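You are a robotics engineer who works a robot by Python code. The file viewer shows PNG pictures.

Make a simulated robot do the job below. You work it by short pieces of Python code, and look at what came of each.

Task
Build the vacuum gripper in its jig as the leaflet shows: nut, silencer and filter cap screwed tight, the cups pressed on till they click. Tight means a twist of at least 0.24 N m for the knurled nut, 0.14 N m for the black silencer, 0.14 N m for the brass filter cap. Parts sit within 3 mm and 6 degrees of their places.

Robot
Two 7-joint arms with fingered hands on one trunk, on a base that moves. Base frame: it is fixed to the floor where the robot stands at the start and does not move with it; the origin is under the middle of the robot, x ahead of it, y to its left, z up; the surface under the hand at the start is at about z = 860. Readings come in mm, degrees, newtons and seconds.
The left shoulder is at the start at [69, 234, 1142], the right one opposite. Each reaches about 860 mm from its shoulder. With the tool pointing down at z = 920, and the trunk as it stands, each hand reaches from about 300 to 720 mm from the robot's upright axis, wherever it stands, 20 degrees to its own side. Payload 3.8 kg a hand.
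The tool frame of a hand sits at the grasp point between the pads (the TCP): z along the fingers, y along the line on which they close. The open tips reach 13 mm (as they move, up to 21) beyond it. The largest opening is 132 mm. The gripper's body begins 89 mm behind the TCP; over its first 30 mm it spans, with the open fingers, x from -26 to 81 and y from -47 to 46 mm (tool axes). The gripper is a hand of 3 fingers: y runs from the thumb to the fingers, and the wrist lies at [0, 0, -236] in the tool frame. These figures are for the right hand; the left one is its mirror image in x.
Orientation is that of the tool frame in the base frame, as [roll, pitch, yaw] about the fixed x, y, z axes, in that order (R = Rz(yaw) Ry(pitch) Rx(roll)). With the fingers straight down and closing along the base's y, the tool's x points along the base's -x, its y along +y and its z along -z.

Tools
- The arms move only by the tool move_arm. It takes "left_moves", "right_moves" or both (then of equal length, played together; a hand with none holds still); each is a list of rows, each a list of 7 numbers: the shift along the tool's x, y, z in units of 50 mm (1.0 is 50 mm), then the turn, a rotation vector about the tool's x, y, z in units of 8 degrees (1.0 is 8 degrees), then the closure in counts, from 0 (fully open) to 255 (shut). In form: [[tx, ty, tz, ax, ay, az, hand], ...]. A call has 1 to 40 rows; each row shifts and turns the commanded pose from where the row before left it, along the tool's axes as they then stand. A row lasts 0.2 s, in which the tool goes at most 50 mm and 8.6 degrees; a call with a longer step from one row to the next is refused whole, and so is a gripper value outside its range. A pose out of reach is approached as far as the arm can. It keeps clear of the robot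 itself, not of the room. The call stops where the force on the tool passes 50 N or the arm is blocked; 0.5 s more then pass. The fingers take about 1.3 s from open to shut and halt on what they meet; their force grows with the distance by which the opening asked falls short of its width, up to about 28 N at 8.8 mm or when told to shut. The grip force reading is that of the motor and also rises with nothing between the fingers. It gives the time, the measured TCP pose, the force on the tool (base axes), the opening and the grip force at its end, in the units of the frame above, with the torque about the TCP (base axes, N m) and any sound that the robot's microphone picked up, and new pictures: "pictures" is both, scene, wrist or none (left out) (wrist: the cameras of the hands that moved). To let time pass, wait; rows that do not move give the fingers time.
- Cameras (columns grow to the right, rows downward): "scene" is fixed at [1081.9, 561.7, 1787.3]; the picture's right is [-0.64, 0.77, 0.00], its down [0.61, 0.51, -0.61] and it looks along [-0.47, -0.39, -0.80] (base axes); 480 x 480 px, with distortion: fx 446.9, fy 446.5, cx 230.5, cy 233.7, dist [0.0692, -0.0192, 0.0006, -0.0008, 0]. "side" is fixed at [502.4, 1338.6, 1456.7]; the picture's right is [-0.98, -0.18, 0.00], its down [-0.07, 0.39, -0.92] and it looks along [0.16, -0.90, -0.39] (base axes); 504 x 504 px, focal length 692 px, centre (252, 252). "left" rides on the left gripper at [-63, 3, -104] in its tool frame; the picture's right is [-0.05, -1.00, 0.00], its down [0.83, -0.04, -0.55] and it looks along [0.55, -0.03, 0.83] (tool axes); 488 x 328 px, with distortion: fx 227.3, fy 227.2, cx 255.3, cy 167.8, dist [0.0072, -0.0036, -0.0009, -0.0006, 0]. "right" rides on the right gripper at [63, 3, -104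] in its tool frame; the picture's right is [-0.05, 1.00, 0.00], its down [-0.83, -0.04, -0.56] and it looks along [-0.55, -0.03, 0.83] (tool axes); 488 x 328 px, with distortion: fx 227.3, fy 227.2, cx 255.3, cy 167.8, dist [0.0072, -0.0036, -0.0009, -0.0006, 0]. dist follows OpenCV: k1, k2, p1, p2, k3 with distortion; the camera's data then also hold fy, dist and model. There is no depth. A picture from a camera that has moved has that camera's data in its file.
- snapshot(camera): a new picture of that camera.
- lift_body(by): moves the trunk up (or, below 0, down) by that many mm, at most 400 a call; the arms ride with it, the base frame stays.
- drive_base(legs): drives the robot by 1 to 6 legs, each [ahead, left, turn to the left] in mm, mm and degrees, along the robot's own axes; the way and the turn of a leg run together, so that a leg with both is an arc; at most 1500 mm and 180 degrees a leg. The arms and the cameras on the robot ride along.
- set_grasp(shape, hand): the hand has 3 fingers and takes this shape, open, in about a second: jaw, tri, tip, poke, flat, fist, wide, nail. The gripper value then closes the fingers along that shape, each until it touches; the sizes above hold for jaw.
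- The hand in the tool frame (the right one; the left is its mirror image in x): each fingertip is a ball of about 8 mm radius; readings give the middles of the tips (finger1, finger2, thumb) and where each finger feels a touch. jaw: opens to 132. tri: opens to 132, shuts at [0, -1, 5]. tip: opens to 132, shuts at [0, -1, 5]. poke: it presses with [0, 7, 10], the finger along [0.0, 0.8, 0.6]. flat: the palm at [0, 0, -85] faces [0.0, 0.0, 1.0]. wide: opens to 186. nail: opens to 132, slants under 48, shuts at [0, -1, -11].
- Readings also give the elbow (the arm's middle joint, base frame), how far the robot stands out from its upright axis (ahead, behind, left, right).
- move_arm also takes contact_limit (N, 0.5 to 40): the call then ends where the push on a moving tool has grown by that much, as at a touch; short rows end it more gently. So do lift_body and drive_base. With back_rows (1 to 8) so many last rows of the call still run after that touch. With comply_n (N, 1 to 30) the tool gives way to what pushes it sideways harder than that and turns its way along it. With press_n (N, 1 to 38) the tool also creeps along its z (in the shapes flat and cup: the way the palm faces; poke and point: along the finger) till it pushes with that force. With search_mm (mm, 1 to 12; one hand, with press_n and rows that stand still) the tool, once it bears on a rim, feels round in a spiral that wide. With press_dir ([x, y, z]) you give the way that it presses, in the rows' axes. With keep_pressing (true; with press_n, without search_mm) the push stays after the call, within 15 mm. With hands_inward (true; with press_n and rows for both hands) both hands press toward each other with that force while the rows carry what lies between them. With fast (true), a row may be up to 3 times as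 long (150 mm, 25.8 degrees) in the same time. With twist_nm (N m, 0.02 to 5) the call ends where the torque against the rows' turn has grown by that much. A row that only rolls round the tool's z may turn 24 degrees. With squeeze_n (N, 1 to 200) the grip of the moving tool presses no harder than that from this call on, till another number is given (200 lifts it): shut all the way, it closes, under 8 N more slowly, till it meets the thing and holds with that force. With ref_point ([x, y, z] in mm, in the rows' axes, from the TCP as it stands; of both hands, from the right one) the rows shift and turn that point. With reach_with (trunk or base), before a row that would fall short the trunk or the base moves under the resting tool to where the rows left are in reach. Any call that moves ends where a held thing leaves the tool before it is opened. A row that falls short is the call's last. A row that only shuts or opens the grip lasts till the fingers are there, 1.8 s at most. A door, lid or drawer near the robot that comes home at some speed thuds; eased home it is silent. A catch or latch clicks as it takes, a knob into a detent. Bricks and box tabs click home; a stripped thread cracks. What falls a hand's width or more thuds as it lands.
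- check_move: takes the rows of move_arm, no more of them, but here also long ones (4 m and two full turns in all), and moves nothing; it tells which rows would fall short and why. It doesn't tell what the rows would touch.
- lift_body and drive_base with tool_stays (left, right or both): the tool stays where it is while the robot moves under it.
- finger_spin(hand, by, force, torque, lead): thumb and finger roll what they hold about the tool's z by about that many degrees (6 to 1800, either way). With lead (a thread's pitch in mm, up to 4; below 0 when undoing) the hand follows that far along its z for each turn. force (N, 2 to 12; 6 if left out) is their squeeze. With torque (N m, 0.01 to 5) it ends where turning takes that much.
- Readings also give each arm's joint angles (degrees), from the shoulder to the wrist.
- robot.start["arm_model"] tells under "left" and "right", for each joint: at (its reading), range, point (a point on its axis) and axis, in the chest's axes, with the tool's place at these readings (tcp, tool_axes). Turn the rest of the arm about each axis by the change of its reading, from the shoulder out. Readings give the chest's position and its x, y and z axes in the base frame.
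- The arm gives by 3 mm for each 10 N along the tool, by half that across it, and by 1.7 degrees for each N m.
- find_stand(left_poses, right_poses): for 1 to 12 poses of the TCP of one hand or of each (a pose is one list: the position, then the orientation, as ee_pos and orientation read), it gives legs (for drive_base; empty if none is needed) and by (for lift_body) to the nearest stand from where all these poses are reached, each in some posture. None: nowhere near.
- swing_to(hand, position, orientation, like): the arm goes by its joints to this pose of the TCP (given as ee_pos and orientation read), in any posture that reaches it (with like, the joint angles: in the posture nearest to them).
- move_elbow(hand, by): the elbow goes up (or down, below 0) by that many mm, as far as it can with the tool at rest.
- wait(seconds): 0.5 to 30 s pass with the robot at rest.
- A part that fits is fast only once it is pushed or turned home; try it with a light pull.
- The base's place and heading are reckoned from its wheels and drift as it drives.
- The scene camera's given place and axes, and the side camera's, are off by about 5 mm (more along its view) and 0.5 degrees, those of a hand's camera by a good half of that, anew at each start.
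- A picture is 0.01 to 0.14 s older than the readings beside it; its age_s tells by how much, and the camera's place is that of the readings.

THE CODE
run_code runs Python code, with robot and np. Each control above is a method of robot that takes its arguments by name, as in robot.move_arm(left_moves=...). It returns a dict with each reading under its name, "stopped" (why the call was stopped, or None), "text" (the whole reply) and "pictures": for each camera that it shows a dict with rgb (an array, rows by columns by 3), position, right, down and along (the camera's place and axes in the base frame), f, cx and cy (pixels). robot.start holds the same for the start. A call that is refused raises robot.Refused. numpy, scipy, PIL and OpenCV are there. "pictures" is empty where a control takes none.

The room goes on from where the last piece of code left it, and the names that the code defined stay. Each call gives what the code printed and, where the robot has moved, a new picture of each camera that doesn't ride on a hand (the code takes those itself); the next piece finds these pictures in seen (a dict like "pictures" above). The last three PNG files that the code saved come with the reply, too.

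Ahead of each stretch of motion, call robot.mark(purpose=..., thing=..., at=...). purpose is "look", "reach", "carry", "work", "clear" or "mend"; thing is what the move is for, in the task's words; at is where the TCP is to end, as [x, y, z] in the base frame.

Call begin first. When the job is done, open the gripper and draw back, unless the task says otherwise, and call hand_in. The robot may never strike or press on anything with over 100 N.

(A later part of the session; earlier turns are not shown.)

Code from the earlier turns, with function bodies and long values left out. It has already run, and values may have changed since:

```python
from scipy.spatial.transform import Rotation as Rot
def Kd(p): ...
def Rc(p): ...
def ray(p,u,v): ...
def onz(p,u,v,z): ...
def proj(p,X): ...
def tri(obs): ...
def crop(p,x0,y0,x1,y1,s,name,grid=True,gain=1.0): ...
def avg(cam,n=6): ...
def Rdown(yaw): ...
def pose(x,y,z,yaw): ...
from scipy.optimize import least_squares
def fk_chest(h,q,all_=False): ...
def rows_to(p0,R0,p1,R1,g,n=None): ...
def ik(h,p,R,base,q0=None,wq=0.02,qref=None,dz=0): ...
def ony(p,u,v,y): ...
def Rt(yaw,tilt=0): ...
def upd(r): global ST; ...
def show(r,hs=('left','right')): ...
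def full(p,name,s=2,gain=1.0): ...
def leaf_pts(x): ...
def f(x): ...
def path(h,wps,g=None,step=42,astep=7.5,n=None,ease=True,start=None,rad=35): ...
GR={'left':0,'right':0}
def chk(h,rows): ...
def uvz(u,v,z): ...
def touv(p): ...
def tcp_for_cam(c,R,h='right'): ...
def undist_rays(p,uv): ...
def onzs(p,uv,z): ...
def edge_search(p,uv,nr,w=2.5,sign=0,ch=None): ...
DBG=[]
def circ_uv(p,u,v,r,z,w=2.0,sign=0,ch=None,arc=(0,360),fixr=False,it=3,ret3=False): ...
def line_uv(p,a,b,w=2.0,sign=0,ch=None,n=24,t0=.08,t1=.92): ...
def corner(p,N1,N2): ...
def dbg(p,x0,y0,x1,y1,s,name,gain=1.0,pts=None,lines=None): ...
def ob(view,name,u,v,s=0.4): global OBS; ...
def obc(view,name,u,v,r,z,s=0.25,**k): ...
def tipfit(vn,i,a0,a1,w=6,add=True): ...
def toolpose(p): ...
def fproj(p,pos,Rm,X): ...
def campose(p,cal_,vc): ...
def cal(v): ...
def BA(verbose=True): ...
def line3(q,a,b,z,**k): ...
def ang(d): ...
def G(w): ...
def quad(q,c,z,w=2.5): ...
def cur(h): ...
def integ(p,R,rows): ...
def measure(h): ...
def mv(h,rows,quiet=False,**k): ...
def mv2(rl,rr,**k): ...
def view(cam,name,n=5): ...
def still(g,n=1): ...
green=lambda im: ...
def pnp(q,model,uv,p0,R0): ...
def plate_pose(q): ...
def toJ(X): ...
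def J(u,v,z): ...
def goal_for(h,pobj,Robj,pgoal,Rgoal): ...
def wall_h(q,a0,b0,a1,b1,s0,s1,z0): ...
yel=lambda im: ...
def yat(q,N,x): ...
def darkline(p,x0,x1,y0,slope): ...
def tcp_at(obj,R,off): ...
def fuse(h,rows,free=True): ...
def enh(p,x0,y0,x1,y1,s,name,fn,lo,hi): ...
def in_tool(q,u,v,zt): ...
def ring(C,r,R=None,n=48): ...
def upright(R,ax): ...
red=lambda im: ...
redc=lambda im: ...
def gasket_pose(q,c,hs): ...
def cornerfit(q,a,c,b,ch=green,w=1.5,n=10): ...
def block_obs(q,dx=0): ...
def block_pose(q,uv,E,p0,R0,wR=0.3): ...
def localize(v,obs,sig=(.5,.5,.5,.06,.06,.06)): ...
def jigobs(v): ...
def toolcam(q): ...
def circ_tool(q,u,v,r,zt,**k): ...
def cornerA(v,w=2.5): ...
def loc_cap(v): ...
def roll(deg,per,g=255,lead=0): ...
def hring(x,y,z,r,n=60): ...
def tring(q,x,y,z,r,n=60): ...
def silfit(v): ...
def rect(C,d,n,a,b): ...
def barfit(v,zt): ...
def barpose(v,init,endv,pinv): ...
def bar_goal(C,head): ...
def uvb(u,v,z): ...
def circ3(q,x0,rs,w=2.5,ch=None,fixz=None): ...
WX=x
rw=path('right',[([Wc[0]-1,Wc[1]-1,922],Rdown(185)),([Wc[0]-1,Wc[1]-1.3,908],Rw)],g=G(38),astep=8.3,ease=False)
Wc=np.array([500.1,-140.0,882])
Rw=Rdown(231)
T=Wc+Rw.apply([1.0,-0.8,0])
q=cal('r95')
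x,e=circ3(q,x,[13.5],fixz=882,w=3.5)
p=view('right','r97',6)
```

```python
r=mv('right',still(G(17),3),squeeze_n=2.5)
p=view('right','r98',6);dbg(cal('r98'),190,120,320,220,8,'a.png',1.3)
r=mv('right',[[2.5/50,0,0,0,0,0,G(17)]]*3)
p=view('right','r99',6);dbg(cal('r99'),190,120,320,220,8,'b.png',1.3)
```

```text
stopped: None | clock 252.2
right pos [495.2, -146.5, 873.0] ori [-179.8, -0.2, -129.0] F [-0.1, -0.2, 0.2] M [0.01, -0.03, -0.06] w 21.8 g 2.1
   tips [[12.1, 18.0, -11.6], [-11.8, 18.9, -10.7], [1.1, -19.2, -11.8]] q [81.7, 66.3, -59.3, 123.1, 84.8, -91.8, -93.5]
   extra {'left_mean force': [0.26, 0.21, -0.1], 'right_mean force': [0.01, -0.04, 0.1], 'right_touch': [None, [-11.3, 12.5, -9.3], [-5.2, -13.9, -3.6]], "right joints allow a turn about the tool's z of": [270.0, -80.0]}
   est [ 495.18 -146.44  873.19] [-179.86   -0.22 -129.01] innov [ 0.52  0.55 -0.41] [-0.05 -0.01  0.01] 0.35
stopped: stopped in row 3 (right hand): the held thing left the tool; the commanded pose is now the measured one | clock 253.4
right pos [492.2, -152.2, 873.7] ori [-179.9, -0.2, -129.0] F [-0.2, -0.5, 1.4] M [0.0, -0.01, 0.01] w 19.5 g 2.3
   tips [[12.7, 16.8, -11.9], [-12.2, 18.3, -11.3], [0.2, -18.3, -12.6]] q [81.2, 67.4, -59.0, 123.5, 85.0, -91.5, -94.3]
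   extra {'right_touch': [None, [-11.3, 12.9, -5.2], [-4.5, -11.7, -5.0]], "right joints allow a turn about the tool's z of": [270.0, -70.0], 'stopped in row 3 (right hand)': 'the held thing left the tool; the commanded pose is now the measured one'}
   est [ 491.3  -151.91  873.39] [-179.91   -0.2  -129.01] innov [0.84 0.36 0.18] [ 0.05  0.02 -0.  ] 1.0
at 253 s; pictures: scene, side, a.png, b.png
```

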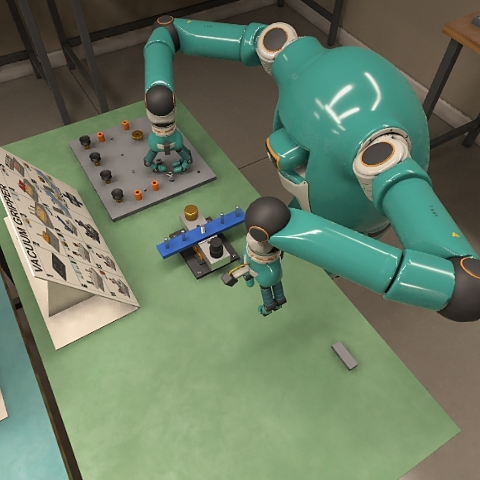

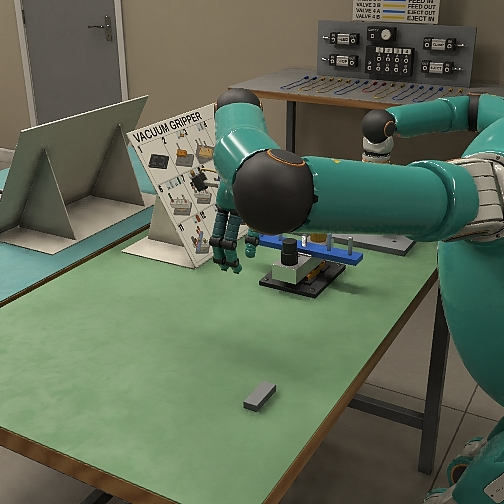

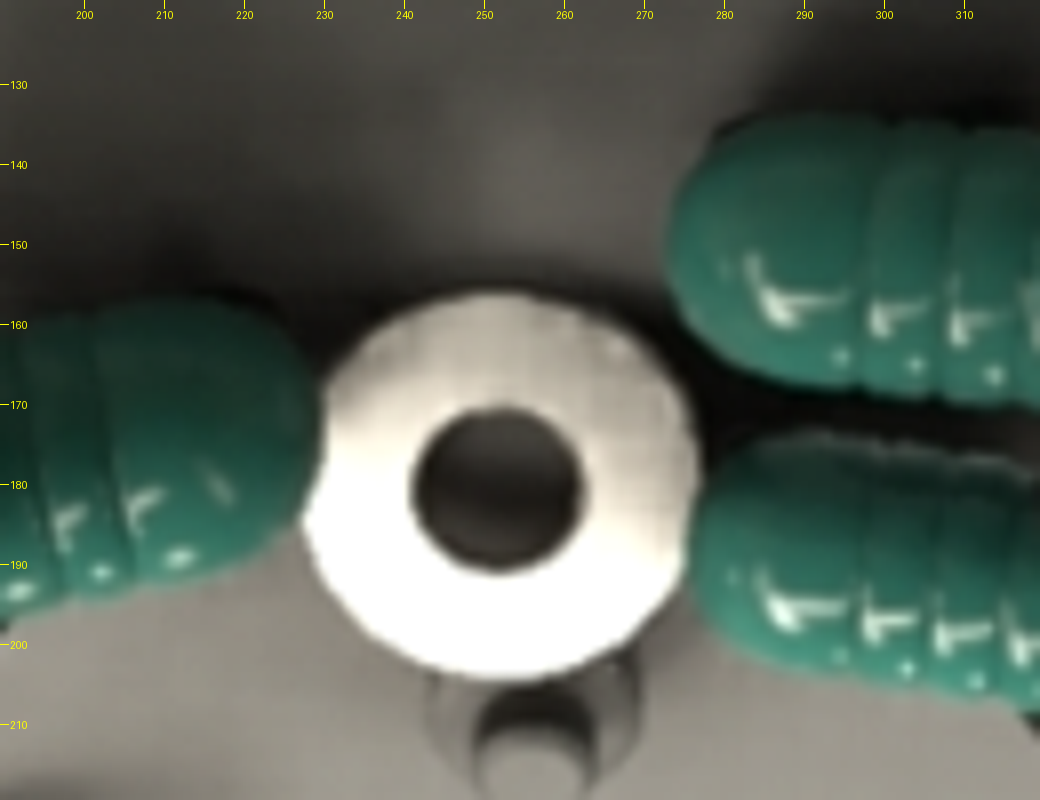

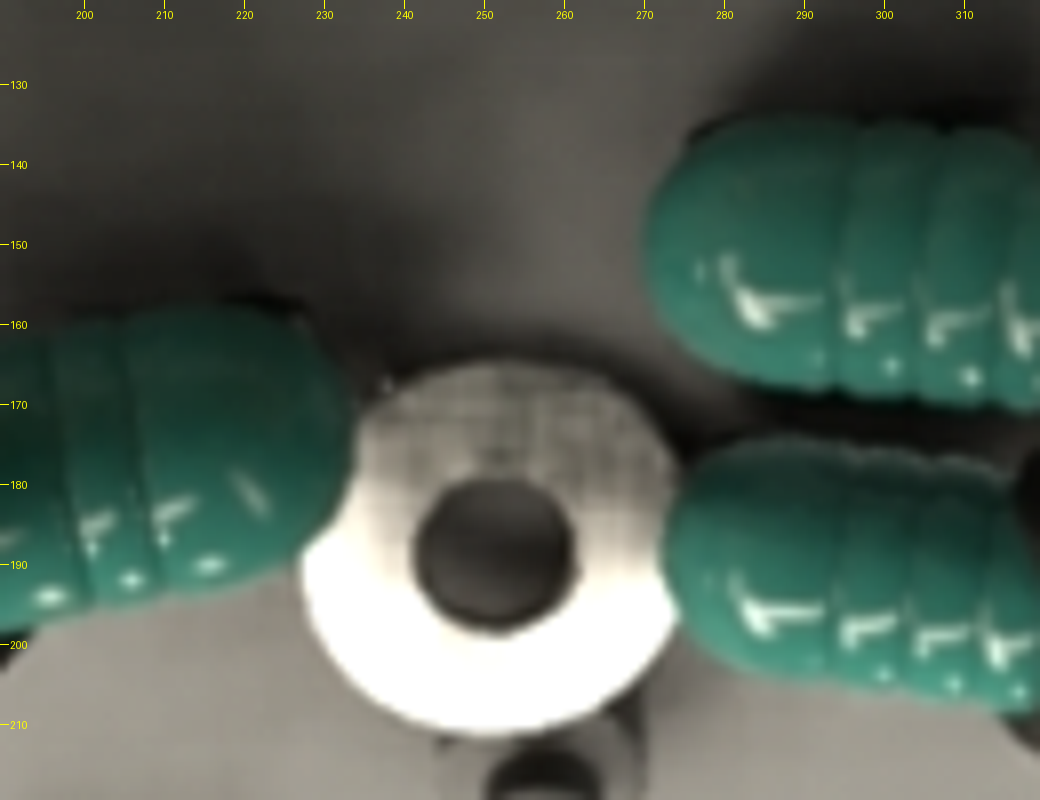

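```python
def circ3b(q,x0,specs,w=2.5,fixz=None):
    x=np.array(x0,float)
    def P(x,r,arc,dz):
        a=np.radians(np.linspace(arc[0],arc[1],20));return x[:3]+Rot.from_rotvec(np.radians([x[3],x[4],0])).apply(np.c_[r*np.cos(a),r*np.sin(a),0*a+dz])
    for it in range(5):
        obs=[];DBG.clear()
        for sp in specs:
            uv=proj(q,P(x,*sp));tn=np.gradient(uv,axis=0);nr=np.c_[tn[:,1],-tn[:,0]];nr/=np.linalg.norm(nr,axis=1)[:,None]
            e,s=edge_search(q,uv,nr,w if it<2 else 1.5,0,None);obs.append((sp,e,nr));DBG.append((id(q['rgb']),e))
        s=least_squares(lambda y:np.concatenate([((proj(q,P(y,*sp))-e)*nr).sum(1) for sp,e,nr in obs]+[[(y[2]-fixz)*2 if fixz else 0]]),x,loss='soft_l1',f_scale=.3);x=s.x
    n=Rot.from_rotvec(np.radians([x[3],x[4],0])).apply([0,0,1])
    print(x.round(2),'tilt',np.degrees(np.arccos(n[2])).round(1),'az',np.degrees(np.arctan2(n[1],n[0])).round(),'rms',np.sqrt(np.mean(s.fun**2)).round(2),'in tool',q['tp'][1].inv().apply(x[:3]-q['tp'][0]).round(1));return x
for v,uv in (('r95',(252.6,169)),('r97',(252.6,180)),('r98',(252,180.5)),('r99',(251.3,188.5))):
    q=cal(v);C=onz(q,*uv,881.5)
    xx=circ3b(q,[*C,12,-12],[(13.5,(231-50,231+50),0),(13.5,(51-55,51+55),0),(5.4,(0,342),0.3)])
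    print('   peg',onz(q,255,{'r95':206.5,'r97':216.3,'r98':216.5,'r99':222}[v],888.5))
dbg(q,200,140,310,240,9,'a.png',1.0)
p=view('scene','c99',10); crop(p,140,145,205,205,14,'c.png',gain=1.3)
```

```text
[ 499.95 -140.72  883.06   12.49  -11.83] tilt 17.2 az -133.0 rms 0.39 in tool [-0.4 -0.2 -9.4]
   peg [ 512.58 -124.83  888.5 ]
[ 499.93 -141.58  883.13   11.99  -10.47] tilt 15.9 az -131.0 rms 0.41 in tool [-7.  -0.7 -9.8]
   peg [ 512.7  -125.19  888.5 ]
[ 500.48 -141.41  882.99   12.49  -10.24] tilt 16.1 az -129.0 rms 0.46 in tool [-7.2 -1.  -9.8]
   peg [ 512.88 -124.99  888.5 ]
[ 499.68 -143.49  883.97    7.15  -15.06] tilt 16.7 az -155.0 rms 0.49 in tool [-11.8  -1.2 -10.6]
   peg [ 512.06 -127.03  888.5 ]
at 253 s; pictures: a.png, c.png
```

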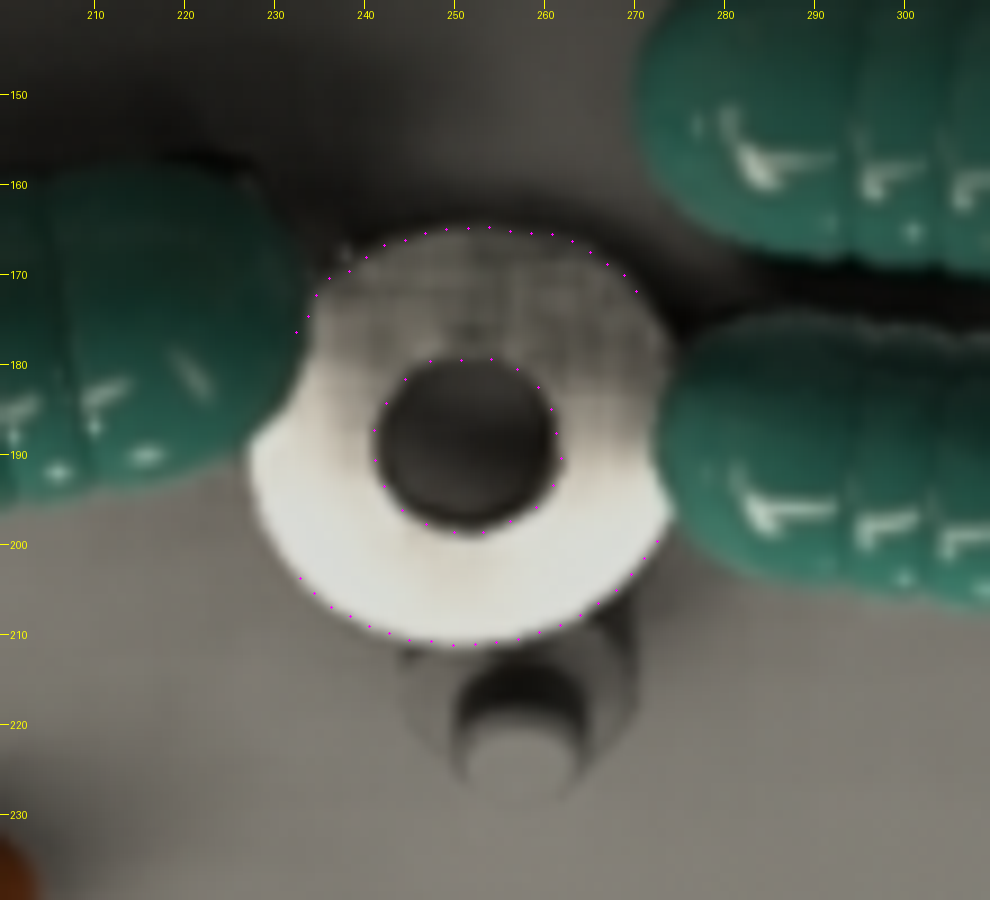

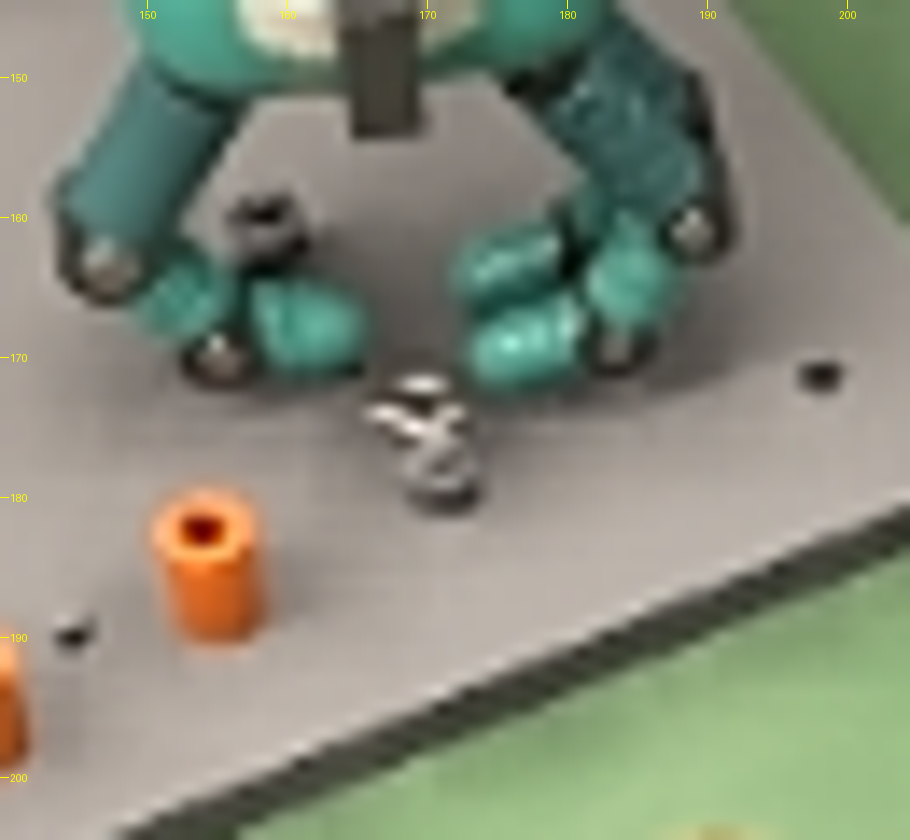

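```python
g=G(33)
r=mv('right',still(g,1)+[[-5.3/50,-0.5/50,0,0,0,0,g]]*2)
p=view('right','r100',6);q=cal('r100');C=onz(q,252,172,881.5)
xx=circ3b(q,[*C,12,-12],[(13.5,(231-50,231+50),0),(13.5,(51-55,51+55),0),(5.4,(0,342),0.3)],w=4)
dbg(q,190,120,320,230,8,'a.png',1.2)
```

```text
stopped: None | clock 255.2
right pos [498.0, -144.2, 874.9] ori [-179.9, -0.2, -129.0] F [0.2, 0.9, -0.6] M [0.01, -0.03, -0.02] w 31.5 g 0.2
   tips [[11.8, 25.9, -11.8], [-12.1, 24.9, -11.1], [-0.3, -25.5, -11.8]] q [82.0, 65.4, -59.4, 122.4, 84.7, -92.1, -93.3]
   extra {"right joints allow a turn about the tool's z of": [270.0, -80.0]}
   est [ 498.79 -143.98  873.99] [-179.93   -0.19 -129.05] innov [0.06 0.59 1.14] [ 0.03  0.02 -0.07] 0.55
[ 500.48 -143.02  884.43   10.77   -7.73] tilt 13.3 az -126.0 rms 0.44 in tool [ -1.8  -0.7 -10.4]
at 255 s; pictures: scene, side, a.png
```

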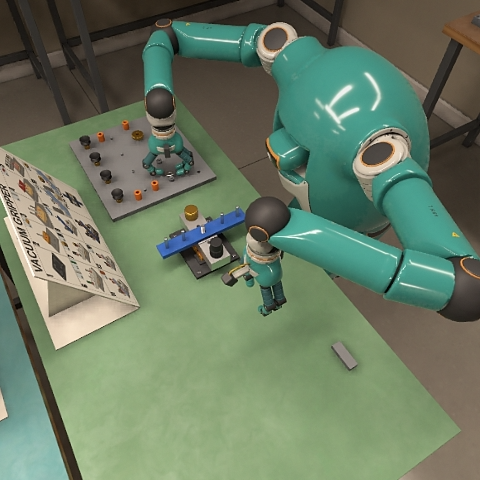

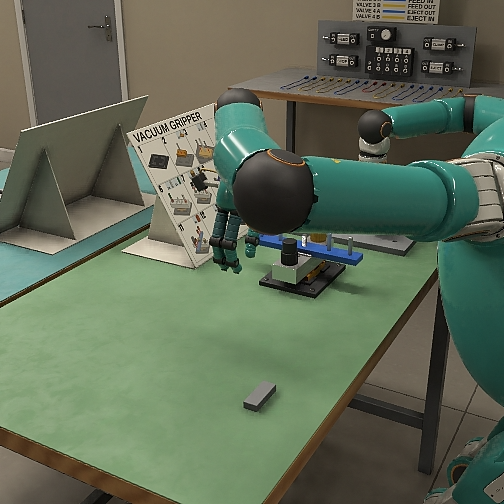

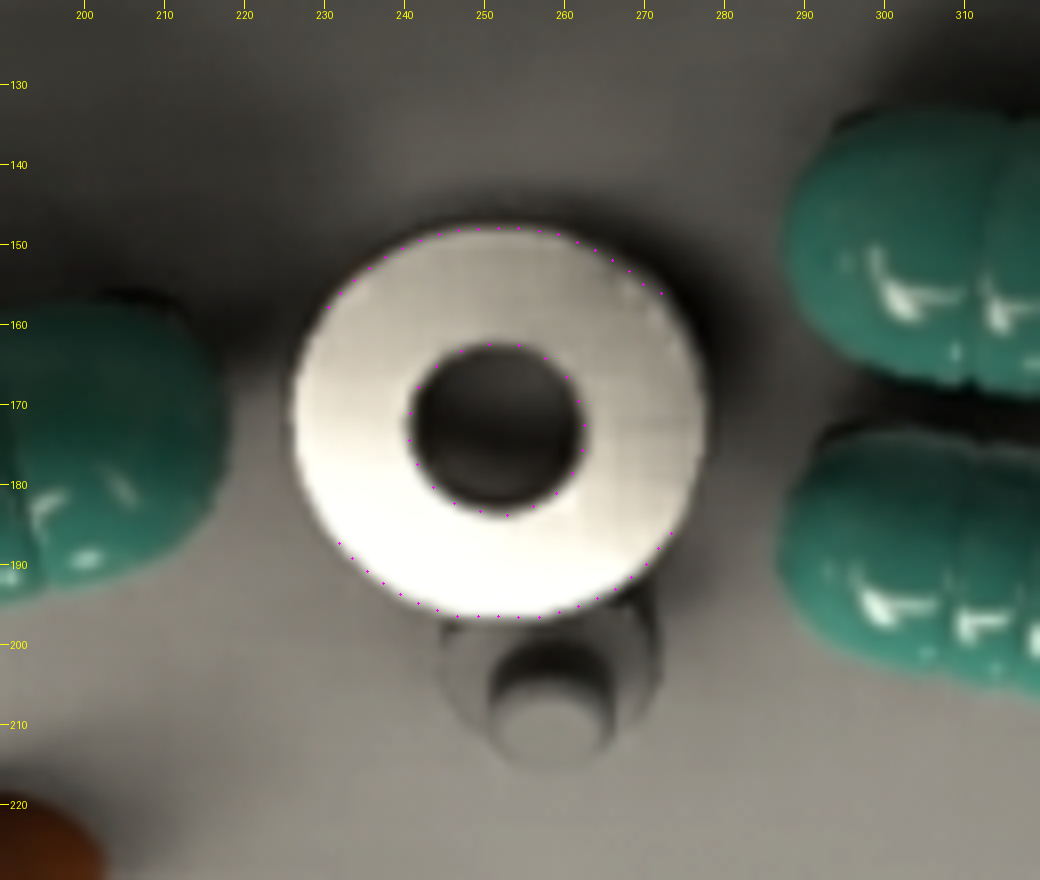

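```python
r=mv('right',still(G(33),4),press_n=3)
print([l for l in r['text'].split('\n') if 'press' in l or 'crept' in l])
r=mv('right',still(255,3),press_n=3,squeeze_n=5)
p=view('right','r101',6);q=cal('r101');C=onz(q,252,170,880)
xx=circ3b(q,[*C,6,-6],[(13.5,(231-30,231+30),0),(13.5,(51-30,51+30),0),(5.4,(0,342),0.3)],w=5)
dbg(q,190,120,320,230,8,'a.png',1.2)
```

```text
stopped: None | clock 256.5
right pos [498.1, -144.2, 871.1] ori [-179.8, -0.1, -129.0] F [0.3, -0.2, 3.9] M [-0.02, -0.03, -0.02] w 32.1 g 0.1
   tips [[11.8, 25.9, -11.8], [-12.1, 24.9, -11.1], [-0.3, -25.5, -11.8]] q [81.7, 65.3, -59.6, 122.3, 84.2, -91.8, -93.4]
   extra {'left_mean force': [0.08, 0.11, -0.04], 'right_mean force': [-0.24, -0.23, 1.5], 'right_touch': [[11.1, 20.9, -2.9], [-11.9, 21.4, -3.5], [0.1, -22.0, -2.5]], "right joints allow a turn about the tool's z of": [270.0, -80.0]}
   est [ 498.   -144.01  870.81] [-179.85   -0.09 -128.98] innov [-0.79 -0.03 -3.18] [ 0.03 -0.12  0.06] 1.0
[]
stopped: None | clock 257.6
right pos [497.9, -143.9, 870.8] ori [-179.9, -0.2, -129.0] F [-0.2, 0.5, 3.4] M [0.02, 0.01, 0.0] w 21.4 g 0.0
   tips [[12.3, 13.3, -11.1], [-12.2, 20.2, -10.9], [0.1, -22.4, -12.2]] q [81.7, 65.2, -59.6, 122.4, 84.2, -91.9, -93.3]
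   extra {'left_mean force': [-0.22, 0.27, -0.07], 'right_mean force': [0.09, 0.26, 2.61], 'right_touch': [[11.5, 12.9, -3.9], [-12.6, 17.7, -2.1], [-0.4, -21.3, -4.4]], "right joints allow a turn about the tool's z of": [270.0, -80.0]}
   est [ 497.79 -143.75  870.46] [-179.95   -0.16 -128.98] innov [-0.21  0.26 -0.34] [0.01 0.12 0.  ] 1.0
[ 503.09 -138.72  868.92   -0.87    8.44] tilt 8.5 az 6.0 rms 0.91 in tool [-7.3 -1.   1.5]
at 258 s; pictures: scene, side, a.png
```

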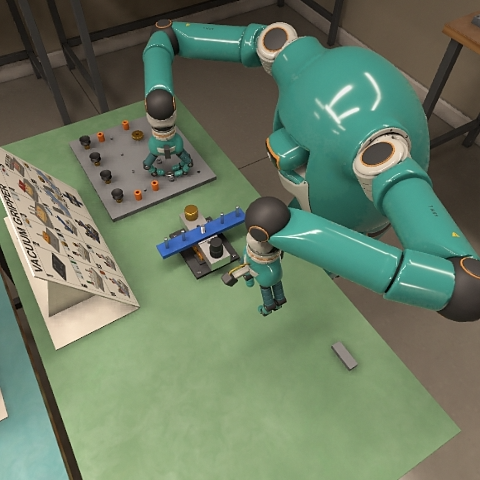

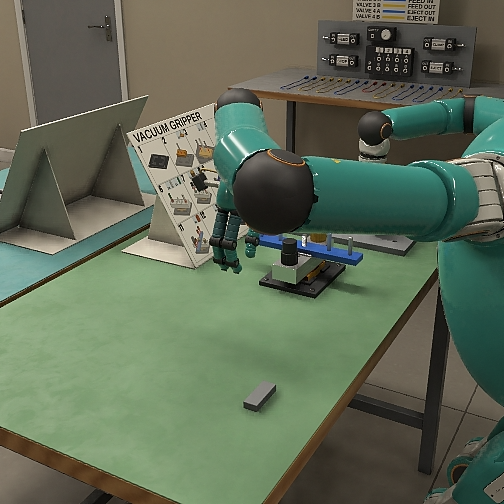

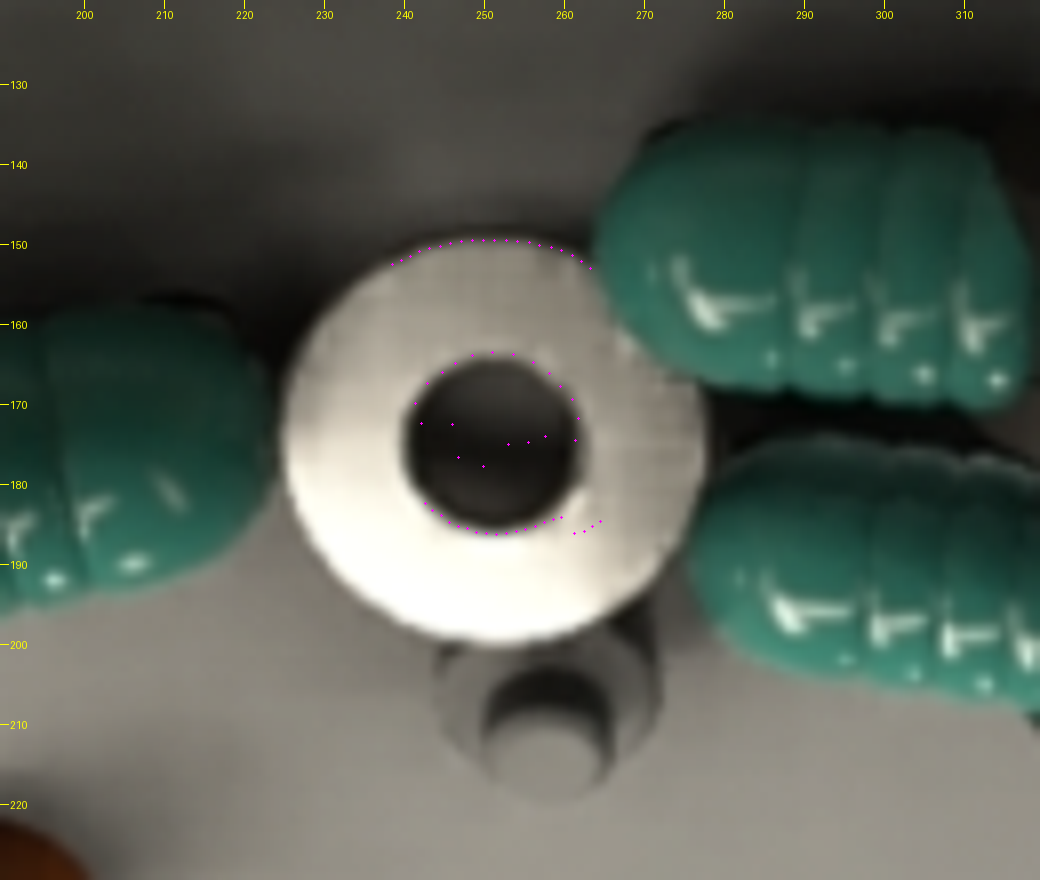

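```python
r=mv('right',still(255,4),press_n=2,squeeze_n=5)
p=view('right','r102',6);q=cal('r102');DBG.clear()
dbg(q,190,120,320,230,8,'a.png',1.2)
```

```text
stopped: None | clock 258.6
right pos [497.9, -144.1, 870.8] ori [-179.9, -0.2, -129.0] F [-0.1, 0.0, 1.8] M [-0.02, 0.01, -0.02] w 17.5 g 4.8
   tips [[12.5, 10.8, -12.6], [-11.9, 19.5, -11.0], [-0.2, -20.1, -12.0]] q [81.7, 65.2, -59.6, 122.4, 84.2, -91.9, -93.4]
   extra {'left_mean force': [-0.05, -0.02, 0.22], 'right_mean force': [0.48, -0.38, 2.0], 'right_touch': [[5.8, 5.6, -5.7], [-9.1, 14.2, -10.5], [-0.9, -13.7, -8.9]], "right joints allow a turn about the tool's z of": [270.0, -80.0]}
   est [ 497.74 -143.96  870.51] [-179.94   -0.16 -128.98] innov [-0.05 -0.21  0.05] [-0.01  0.   -0.  ] 1.0
at 259 s; pictures: scene, side, a.png
```

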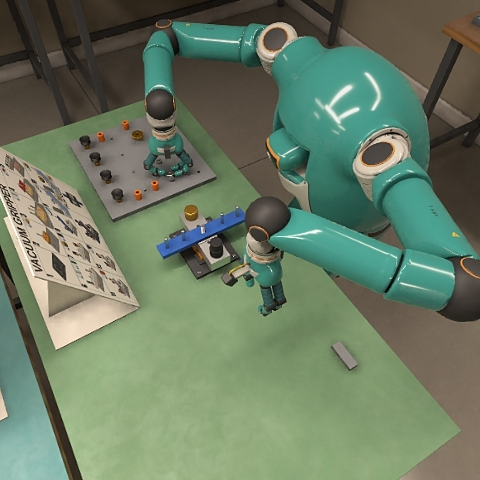

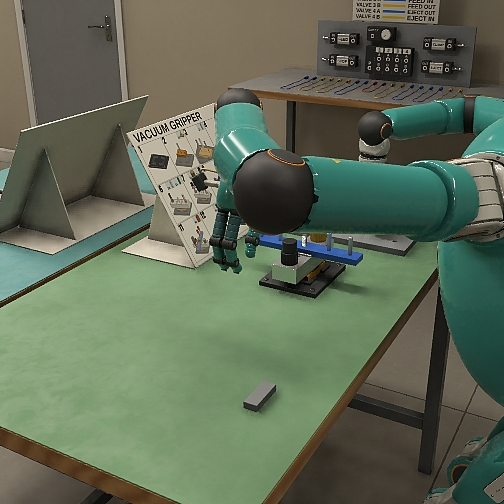

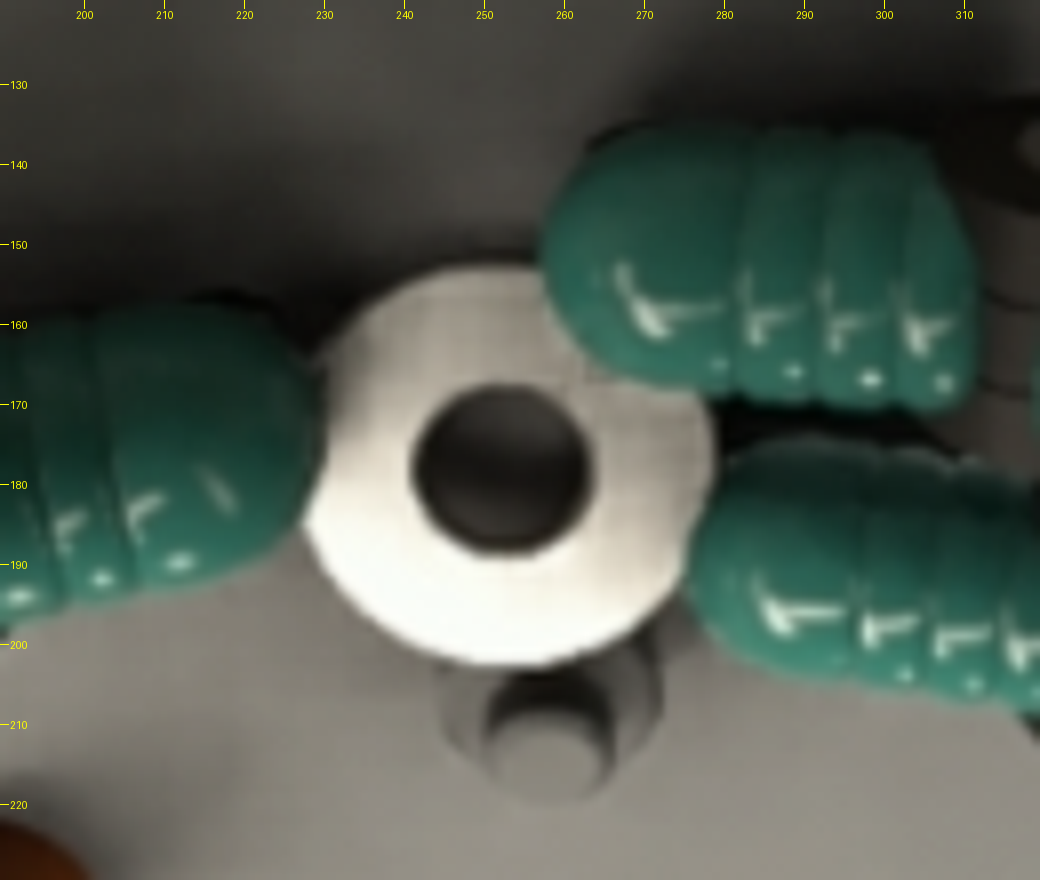

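```python
r=mv('right',[[0.8/50,0,-1.2/50,0,0,0,255]]+[[2.0/50,0,0,0,0,0,255]]*3)
p=view('right','r103',6);q=cal('r103');DBG.clear()
dbg(q,190,120,320,240,8,'a.png',1.2)
```

```text
stopped: None | clock 259.7
right pos [494.2, -149.6, 871.8] ori [-179.8, -0.2, -129.0] F [-0.2, -0.9, 0.4] M [0.01, 0.02, 0.02] w 15.2 g 4.8
   tips [[11.5, 8.9, -11.2], [-11.6, 18.8, -10.7], [-0.2, -20.1, -12.0]] q [81.2, 66.6, -59.2, 123.0, 84.6, -91.6, -94.0]
   extra {'right_touch': [[7.4, 3.8, -4.6], [-9.6, 11.8, -9.9], [-2.7, -13.7, -5.6]], "right joints allow a turn about the tool's z of": [270.0, -70.0]}
   est [ 493.79 -149.1   871.61] [-179.89   -0.17 -129.01] innov [ 0.6   0.25 -0.22] [-0.07 -0.06 -0.04] 0.55
at 260 s; pictures: scene, side, a.png
```

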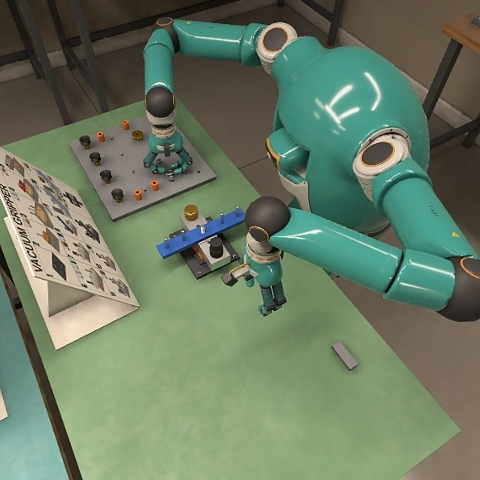

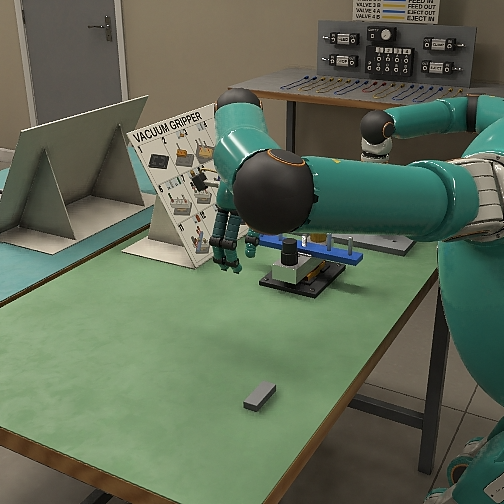

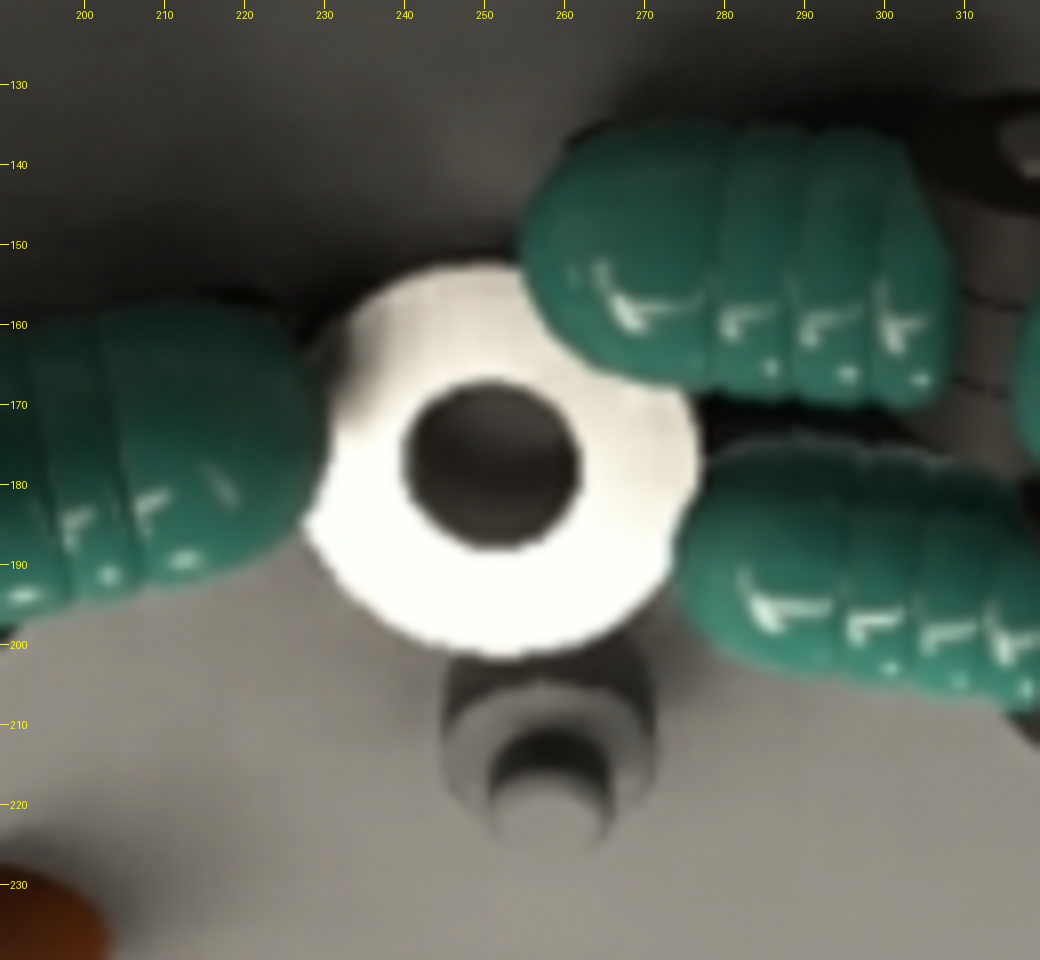

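```python
g=G(35)
r=mv('right',[[2.0/50,0,0,0,0,0,255]]*2+still(g,2))
p=view('right','r104',6);q=cal('r104');DBG.clear()
c=circ_uv(q,251,176,13.5,876,w=6,ret3=True);print(c,q['tp'][1].inv().apply(c[0]-q['tp'][0]))
dbg(q,190,120,320,240,8,'a.png',1.2)
```

```text
stopped: None | clock 261.6
right pos [491.6, -153.4, 871.9] ori [-179.8, -0.2, -129.0] F [-0.5, -0.2, -0.2] M [0.02, -0.03, 0.05] w 34.5 g 0.0
   tips [[11.7, 26.1, -10.8], [-11.8, 26.0, -10.9], [0.2, -26.9, -11.6]] q [80.8, 67.4, -58.9, 123.4, 84.7, -91.4, -94.5]
   extra {'left_mean force': [0.21, 0.23, -0.27], 'right_mean force': [0.48, -0.07, -0.5], "right joints allow a turn about the tool's z of": [270.0, -70.0]}
   est [ 491.18 -152.58  871.8 ] [-179.87   -0.19 -129.03] innov [-0.17 -0.66  0.32] [-0.06 -0.01 -0.05] 0.55
(array([ 496.49, -148.28,  876.  ]), np.float64(13.694795995174868), np.float64(0.11059715550198197)) [-6.67 -1.42 -4.22]
at 262 s; pictures: scene, side, a.png
```

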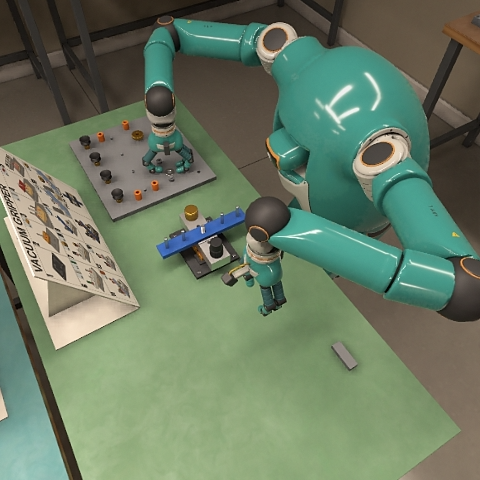

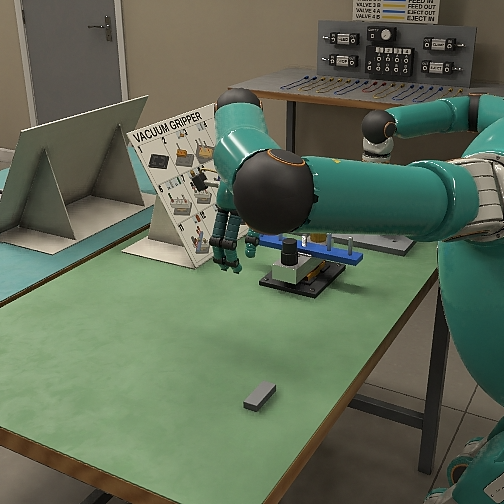

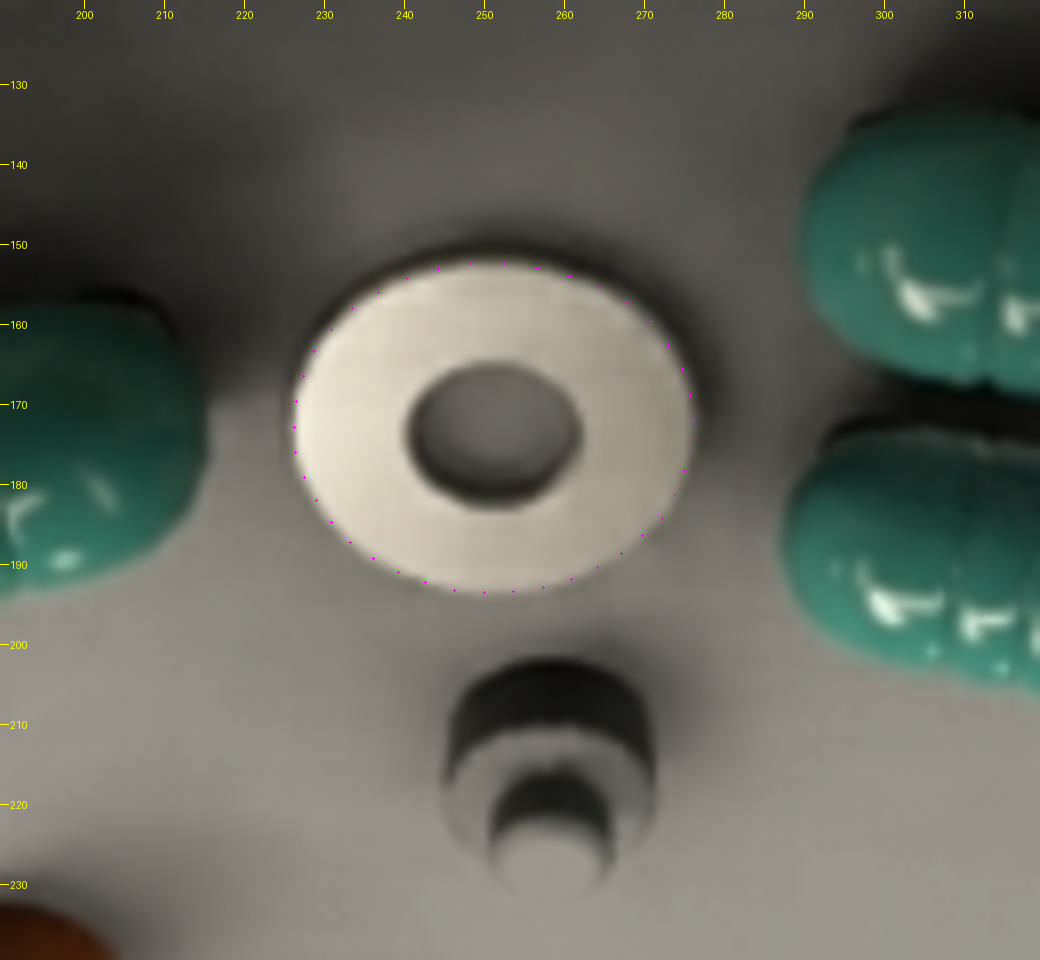

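```python
r=mv('right',[[-3.1/50,-1.0/50,0,0,0,0,g]]*2)
r=mv('right',still(g,3),press_n=3)
p=view('right','r105',4);q=cal('r105');DBG.clear()
c=circ_tool(q,254,165,13.5,-6,w=6);print(c)
if abs(c[0][0])<1.8:
    r=mv('right',still(255,9),press_n=3,squeeze_n=5)
    p=view('right','r106',6);q=cal('r106');DBG.clear()
dbg(q,190,120,320,240,8,'a.png',1.2)
```

```text
stopped: None | clock 262.3
right pos [497.1, -148.5, 871.6] ori [-179.9, -0.2, -129.0] F [0.4, 0.0, 0.6] M [0.02, 0.0, 0.01] w 35.7 g 0.0
   tips [[11.7, 26.1, -10.8], [-11.8, 26.0, -10.9], [0.2, -26.9, -11.6]] q [81.3, 66.1, -59.2, 122.5, 84.5, -91.8, -94.0]
   extra {"right joints allow a turn about the tool's z of": [270.0, -70.0]}
   est [ 496.69 -148.81  871.39] [-179.91   -0.22 -129.05] innov [ 0.09  0.37 -0.71] [ 0.01  0.08 -0.03] 0.55
stopped: None | clock 263.2
right pos [497.0, -148.4, 871.1] ori [-179.8, -0.1, -129.0] F [-0.9, 0.3, 4.7] M [0.03, 0.02, 0.01] w 36.6 g 0.0
   tips [[11.7, 26.1, -10.8], [-11.8, 26.0, -10.9], [0.2, -26.9, -11.6]] q [81.2, 66.1, -59.2, 122.5, 84.3, -91.6, -94.1]
   extra {'left_mean force': [0.07, 0.03, -0.04], 'right_mean force': [-0.42, -0.15, 2.64], 'right_touch': [[10.7, 21.1, -3.4], [-12.7, 22.1, -3.3], [1.0, -26.9, -2.9]], "right joints allow a turn about the tool's z of": [270.0, -70.0]}
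   est [ 496.63 -148.57  870.62] [-179.86   -0.15 -129.05] innov [-0.06  0.24 -0.77] [ 0.03 -0.08 -0.  ] 1.0
(array([ 0.41,  0.06, -6.  ]), np.float64(13.641591115542234), np.float64(0.10477716565860323))
stopped: None | clock 265.2
right pos [497.1, -148.4, 871.2] ori [-179.8, -0.2, -129.0] F [1.0, 0.2, 2.6] M [0.02, -0.01, 0.0] w 18.4 g 5.2
   tips [[12.1, 15.7, -10.6], [-11.5, 15.8, -11.1], [-0.3, -20.1, -12.1]] q [81.2, 66.1, -59.2, 122.5, 84.3, -91.7, -94.0]
   extra {'left_mean force': [0.02, -0.09, 0.07], 'right_mean force': [-0.06, 0.1, 3.2], 'right_touch': [[8.1, 10.6, -2.9], [-7.7, 11.2, -3.0], [1.3, -14.8, -4.6]], "right joints allow a turn about the tool's z of": [270.0, -70.0]}
   est [ 496.7  -148.53  870.64] [-179.86   -0.21 -129.06] innov [0.07 0.04 0.01] [-0.06  0.04 -0.01] 1.0
at 265 s; pictures: scene, side, a.png
```

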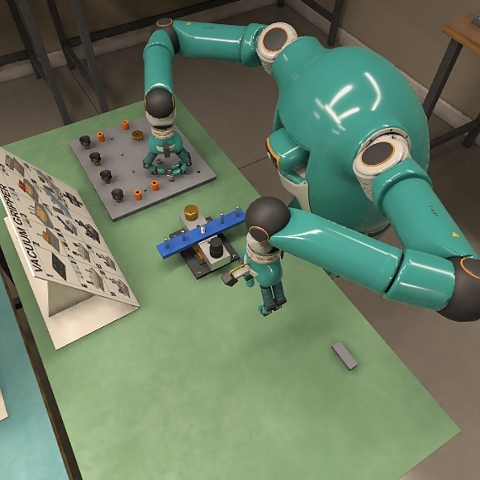

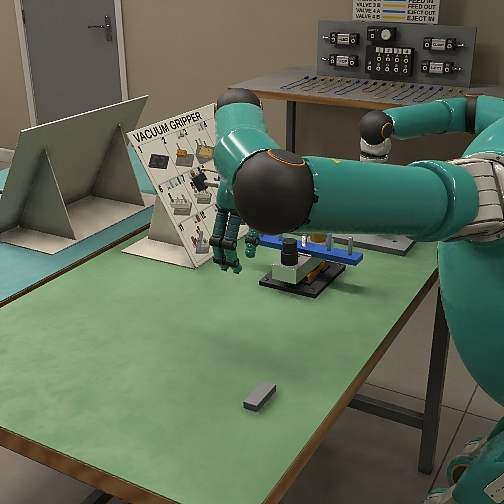

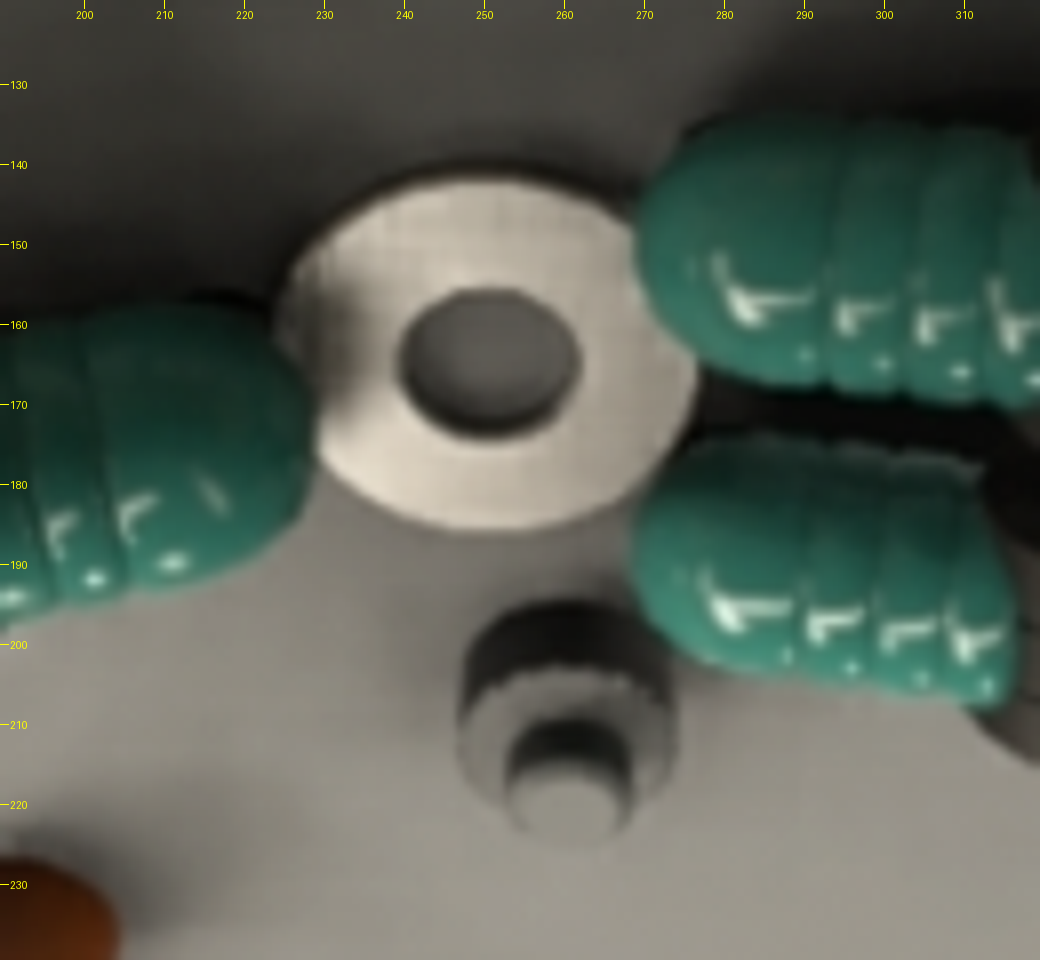

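```python
r=mv('right',[[0,0,-4/50,0,0,0,255],[0,0,-8/50,0,0,0,255],[0,0,-8/50,0,0,0,255]]+still(255,2))
p=view('right','r107',6);q=cal('r107');DBG.clear()
c=circ_tool(q,251,164,5.6,-6,w=3);print(c)
dbg(q,190,120,320,240,8,'a.png',1.2)
```

```text
stopped: None | clock 266.6
right pos [496.2, -148.1, 890.7] ori [-179.9, -0.2, -129.0] F [0.8, 0.2, -0.1] M [0.03, 0.04, 0.0] w 17.5 g 5.2
   tips [[12.1, 15.7, -10.6], [-12.3, 15.3, -11.4], [-0.3, -20.1, -12.1]] q [82.9, 66.9, -57.8, 123.0, 87.0, -93.3, -93.8]
   extra {'left_mean force': [-0.25, -0.05, -0.46], 'right_mean force': [0.21, 0.11, -0.13], 'right_touch': [[6.2, 11.1, -3.3], [-7.3, 9.4, -3.4], [1.5, -14.6, -4.7]], "right joints allow a turn about the tool's z of": [270.0, -70.0]}
   est [ 496.26 -148.43  890.67] [-179.93   -0.21 -129.03] innov [-0.81  0.01  0.05] [0.09 0.09 0.06] 0.55
(array([ 0.62, -1.57, -6.  ]), np.float64(6.020807558394508), np.float64(0.11953889837803301))
at 267 s; pictures: scene, side, a.png
```

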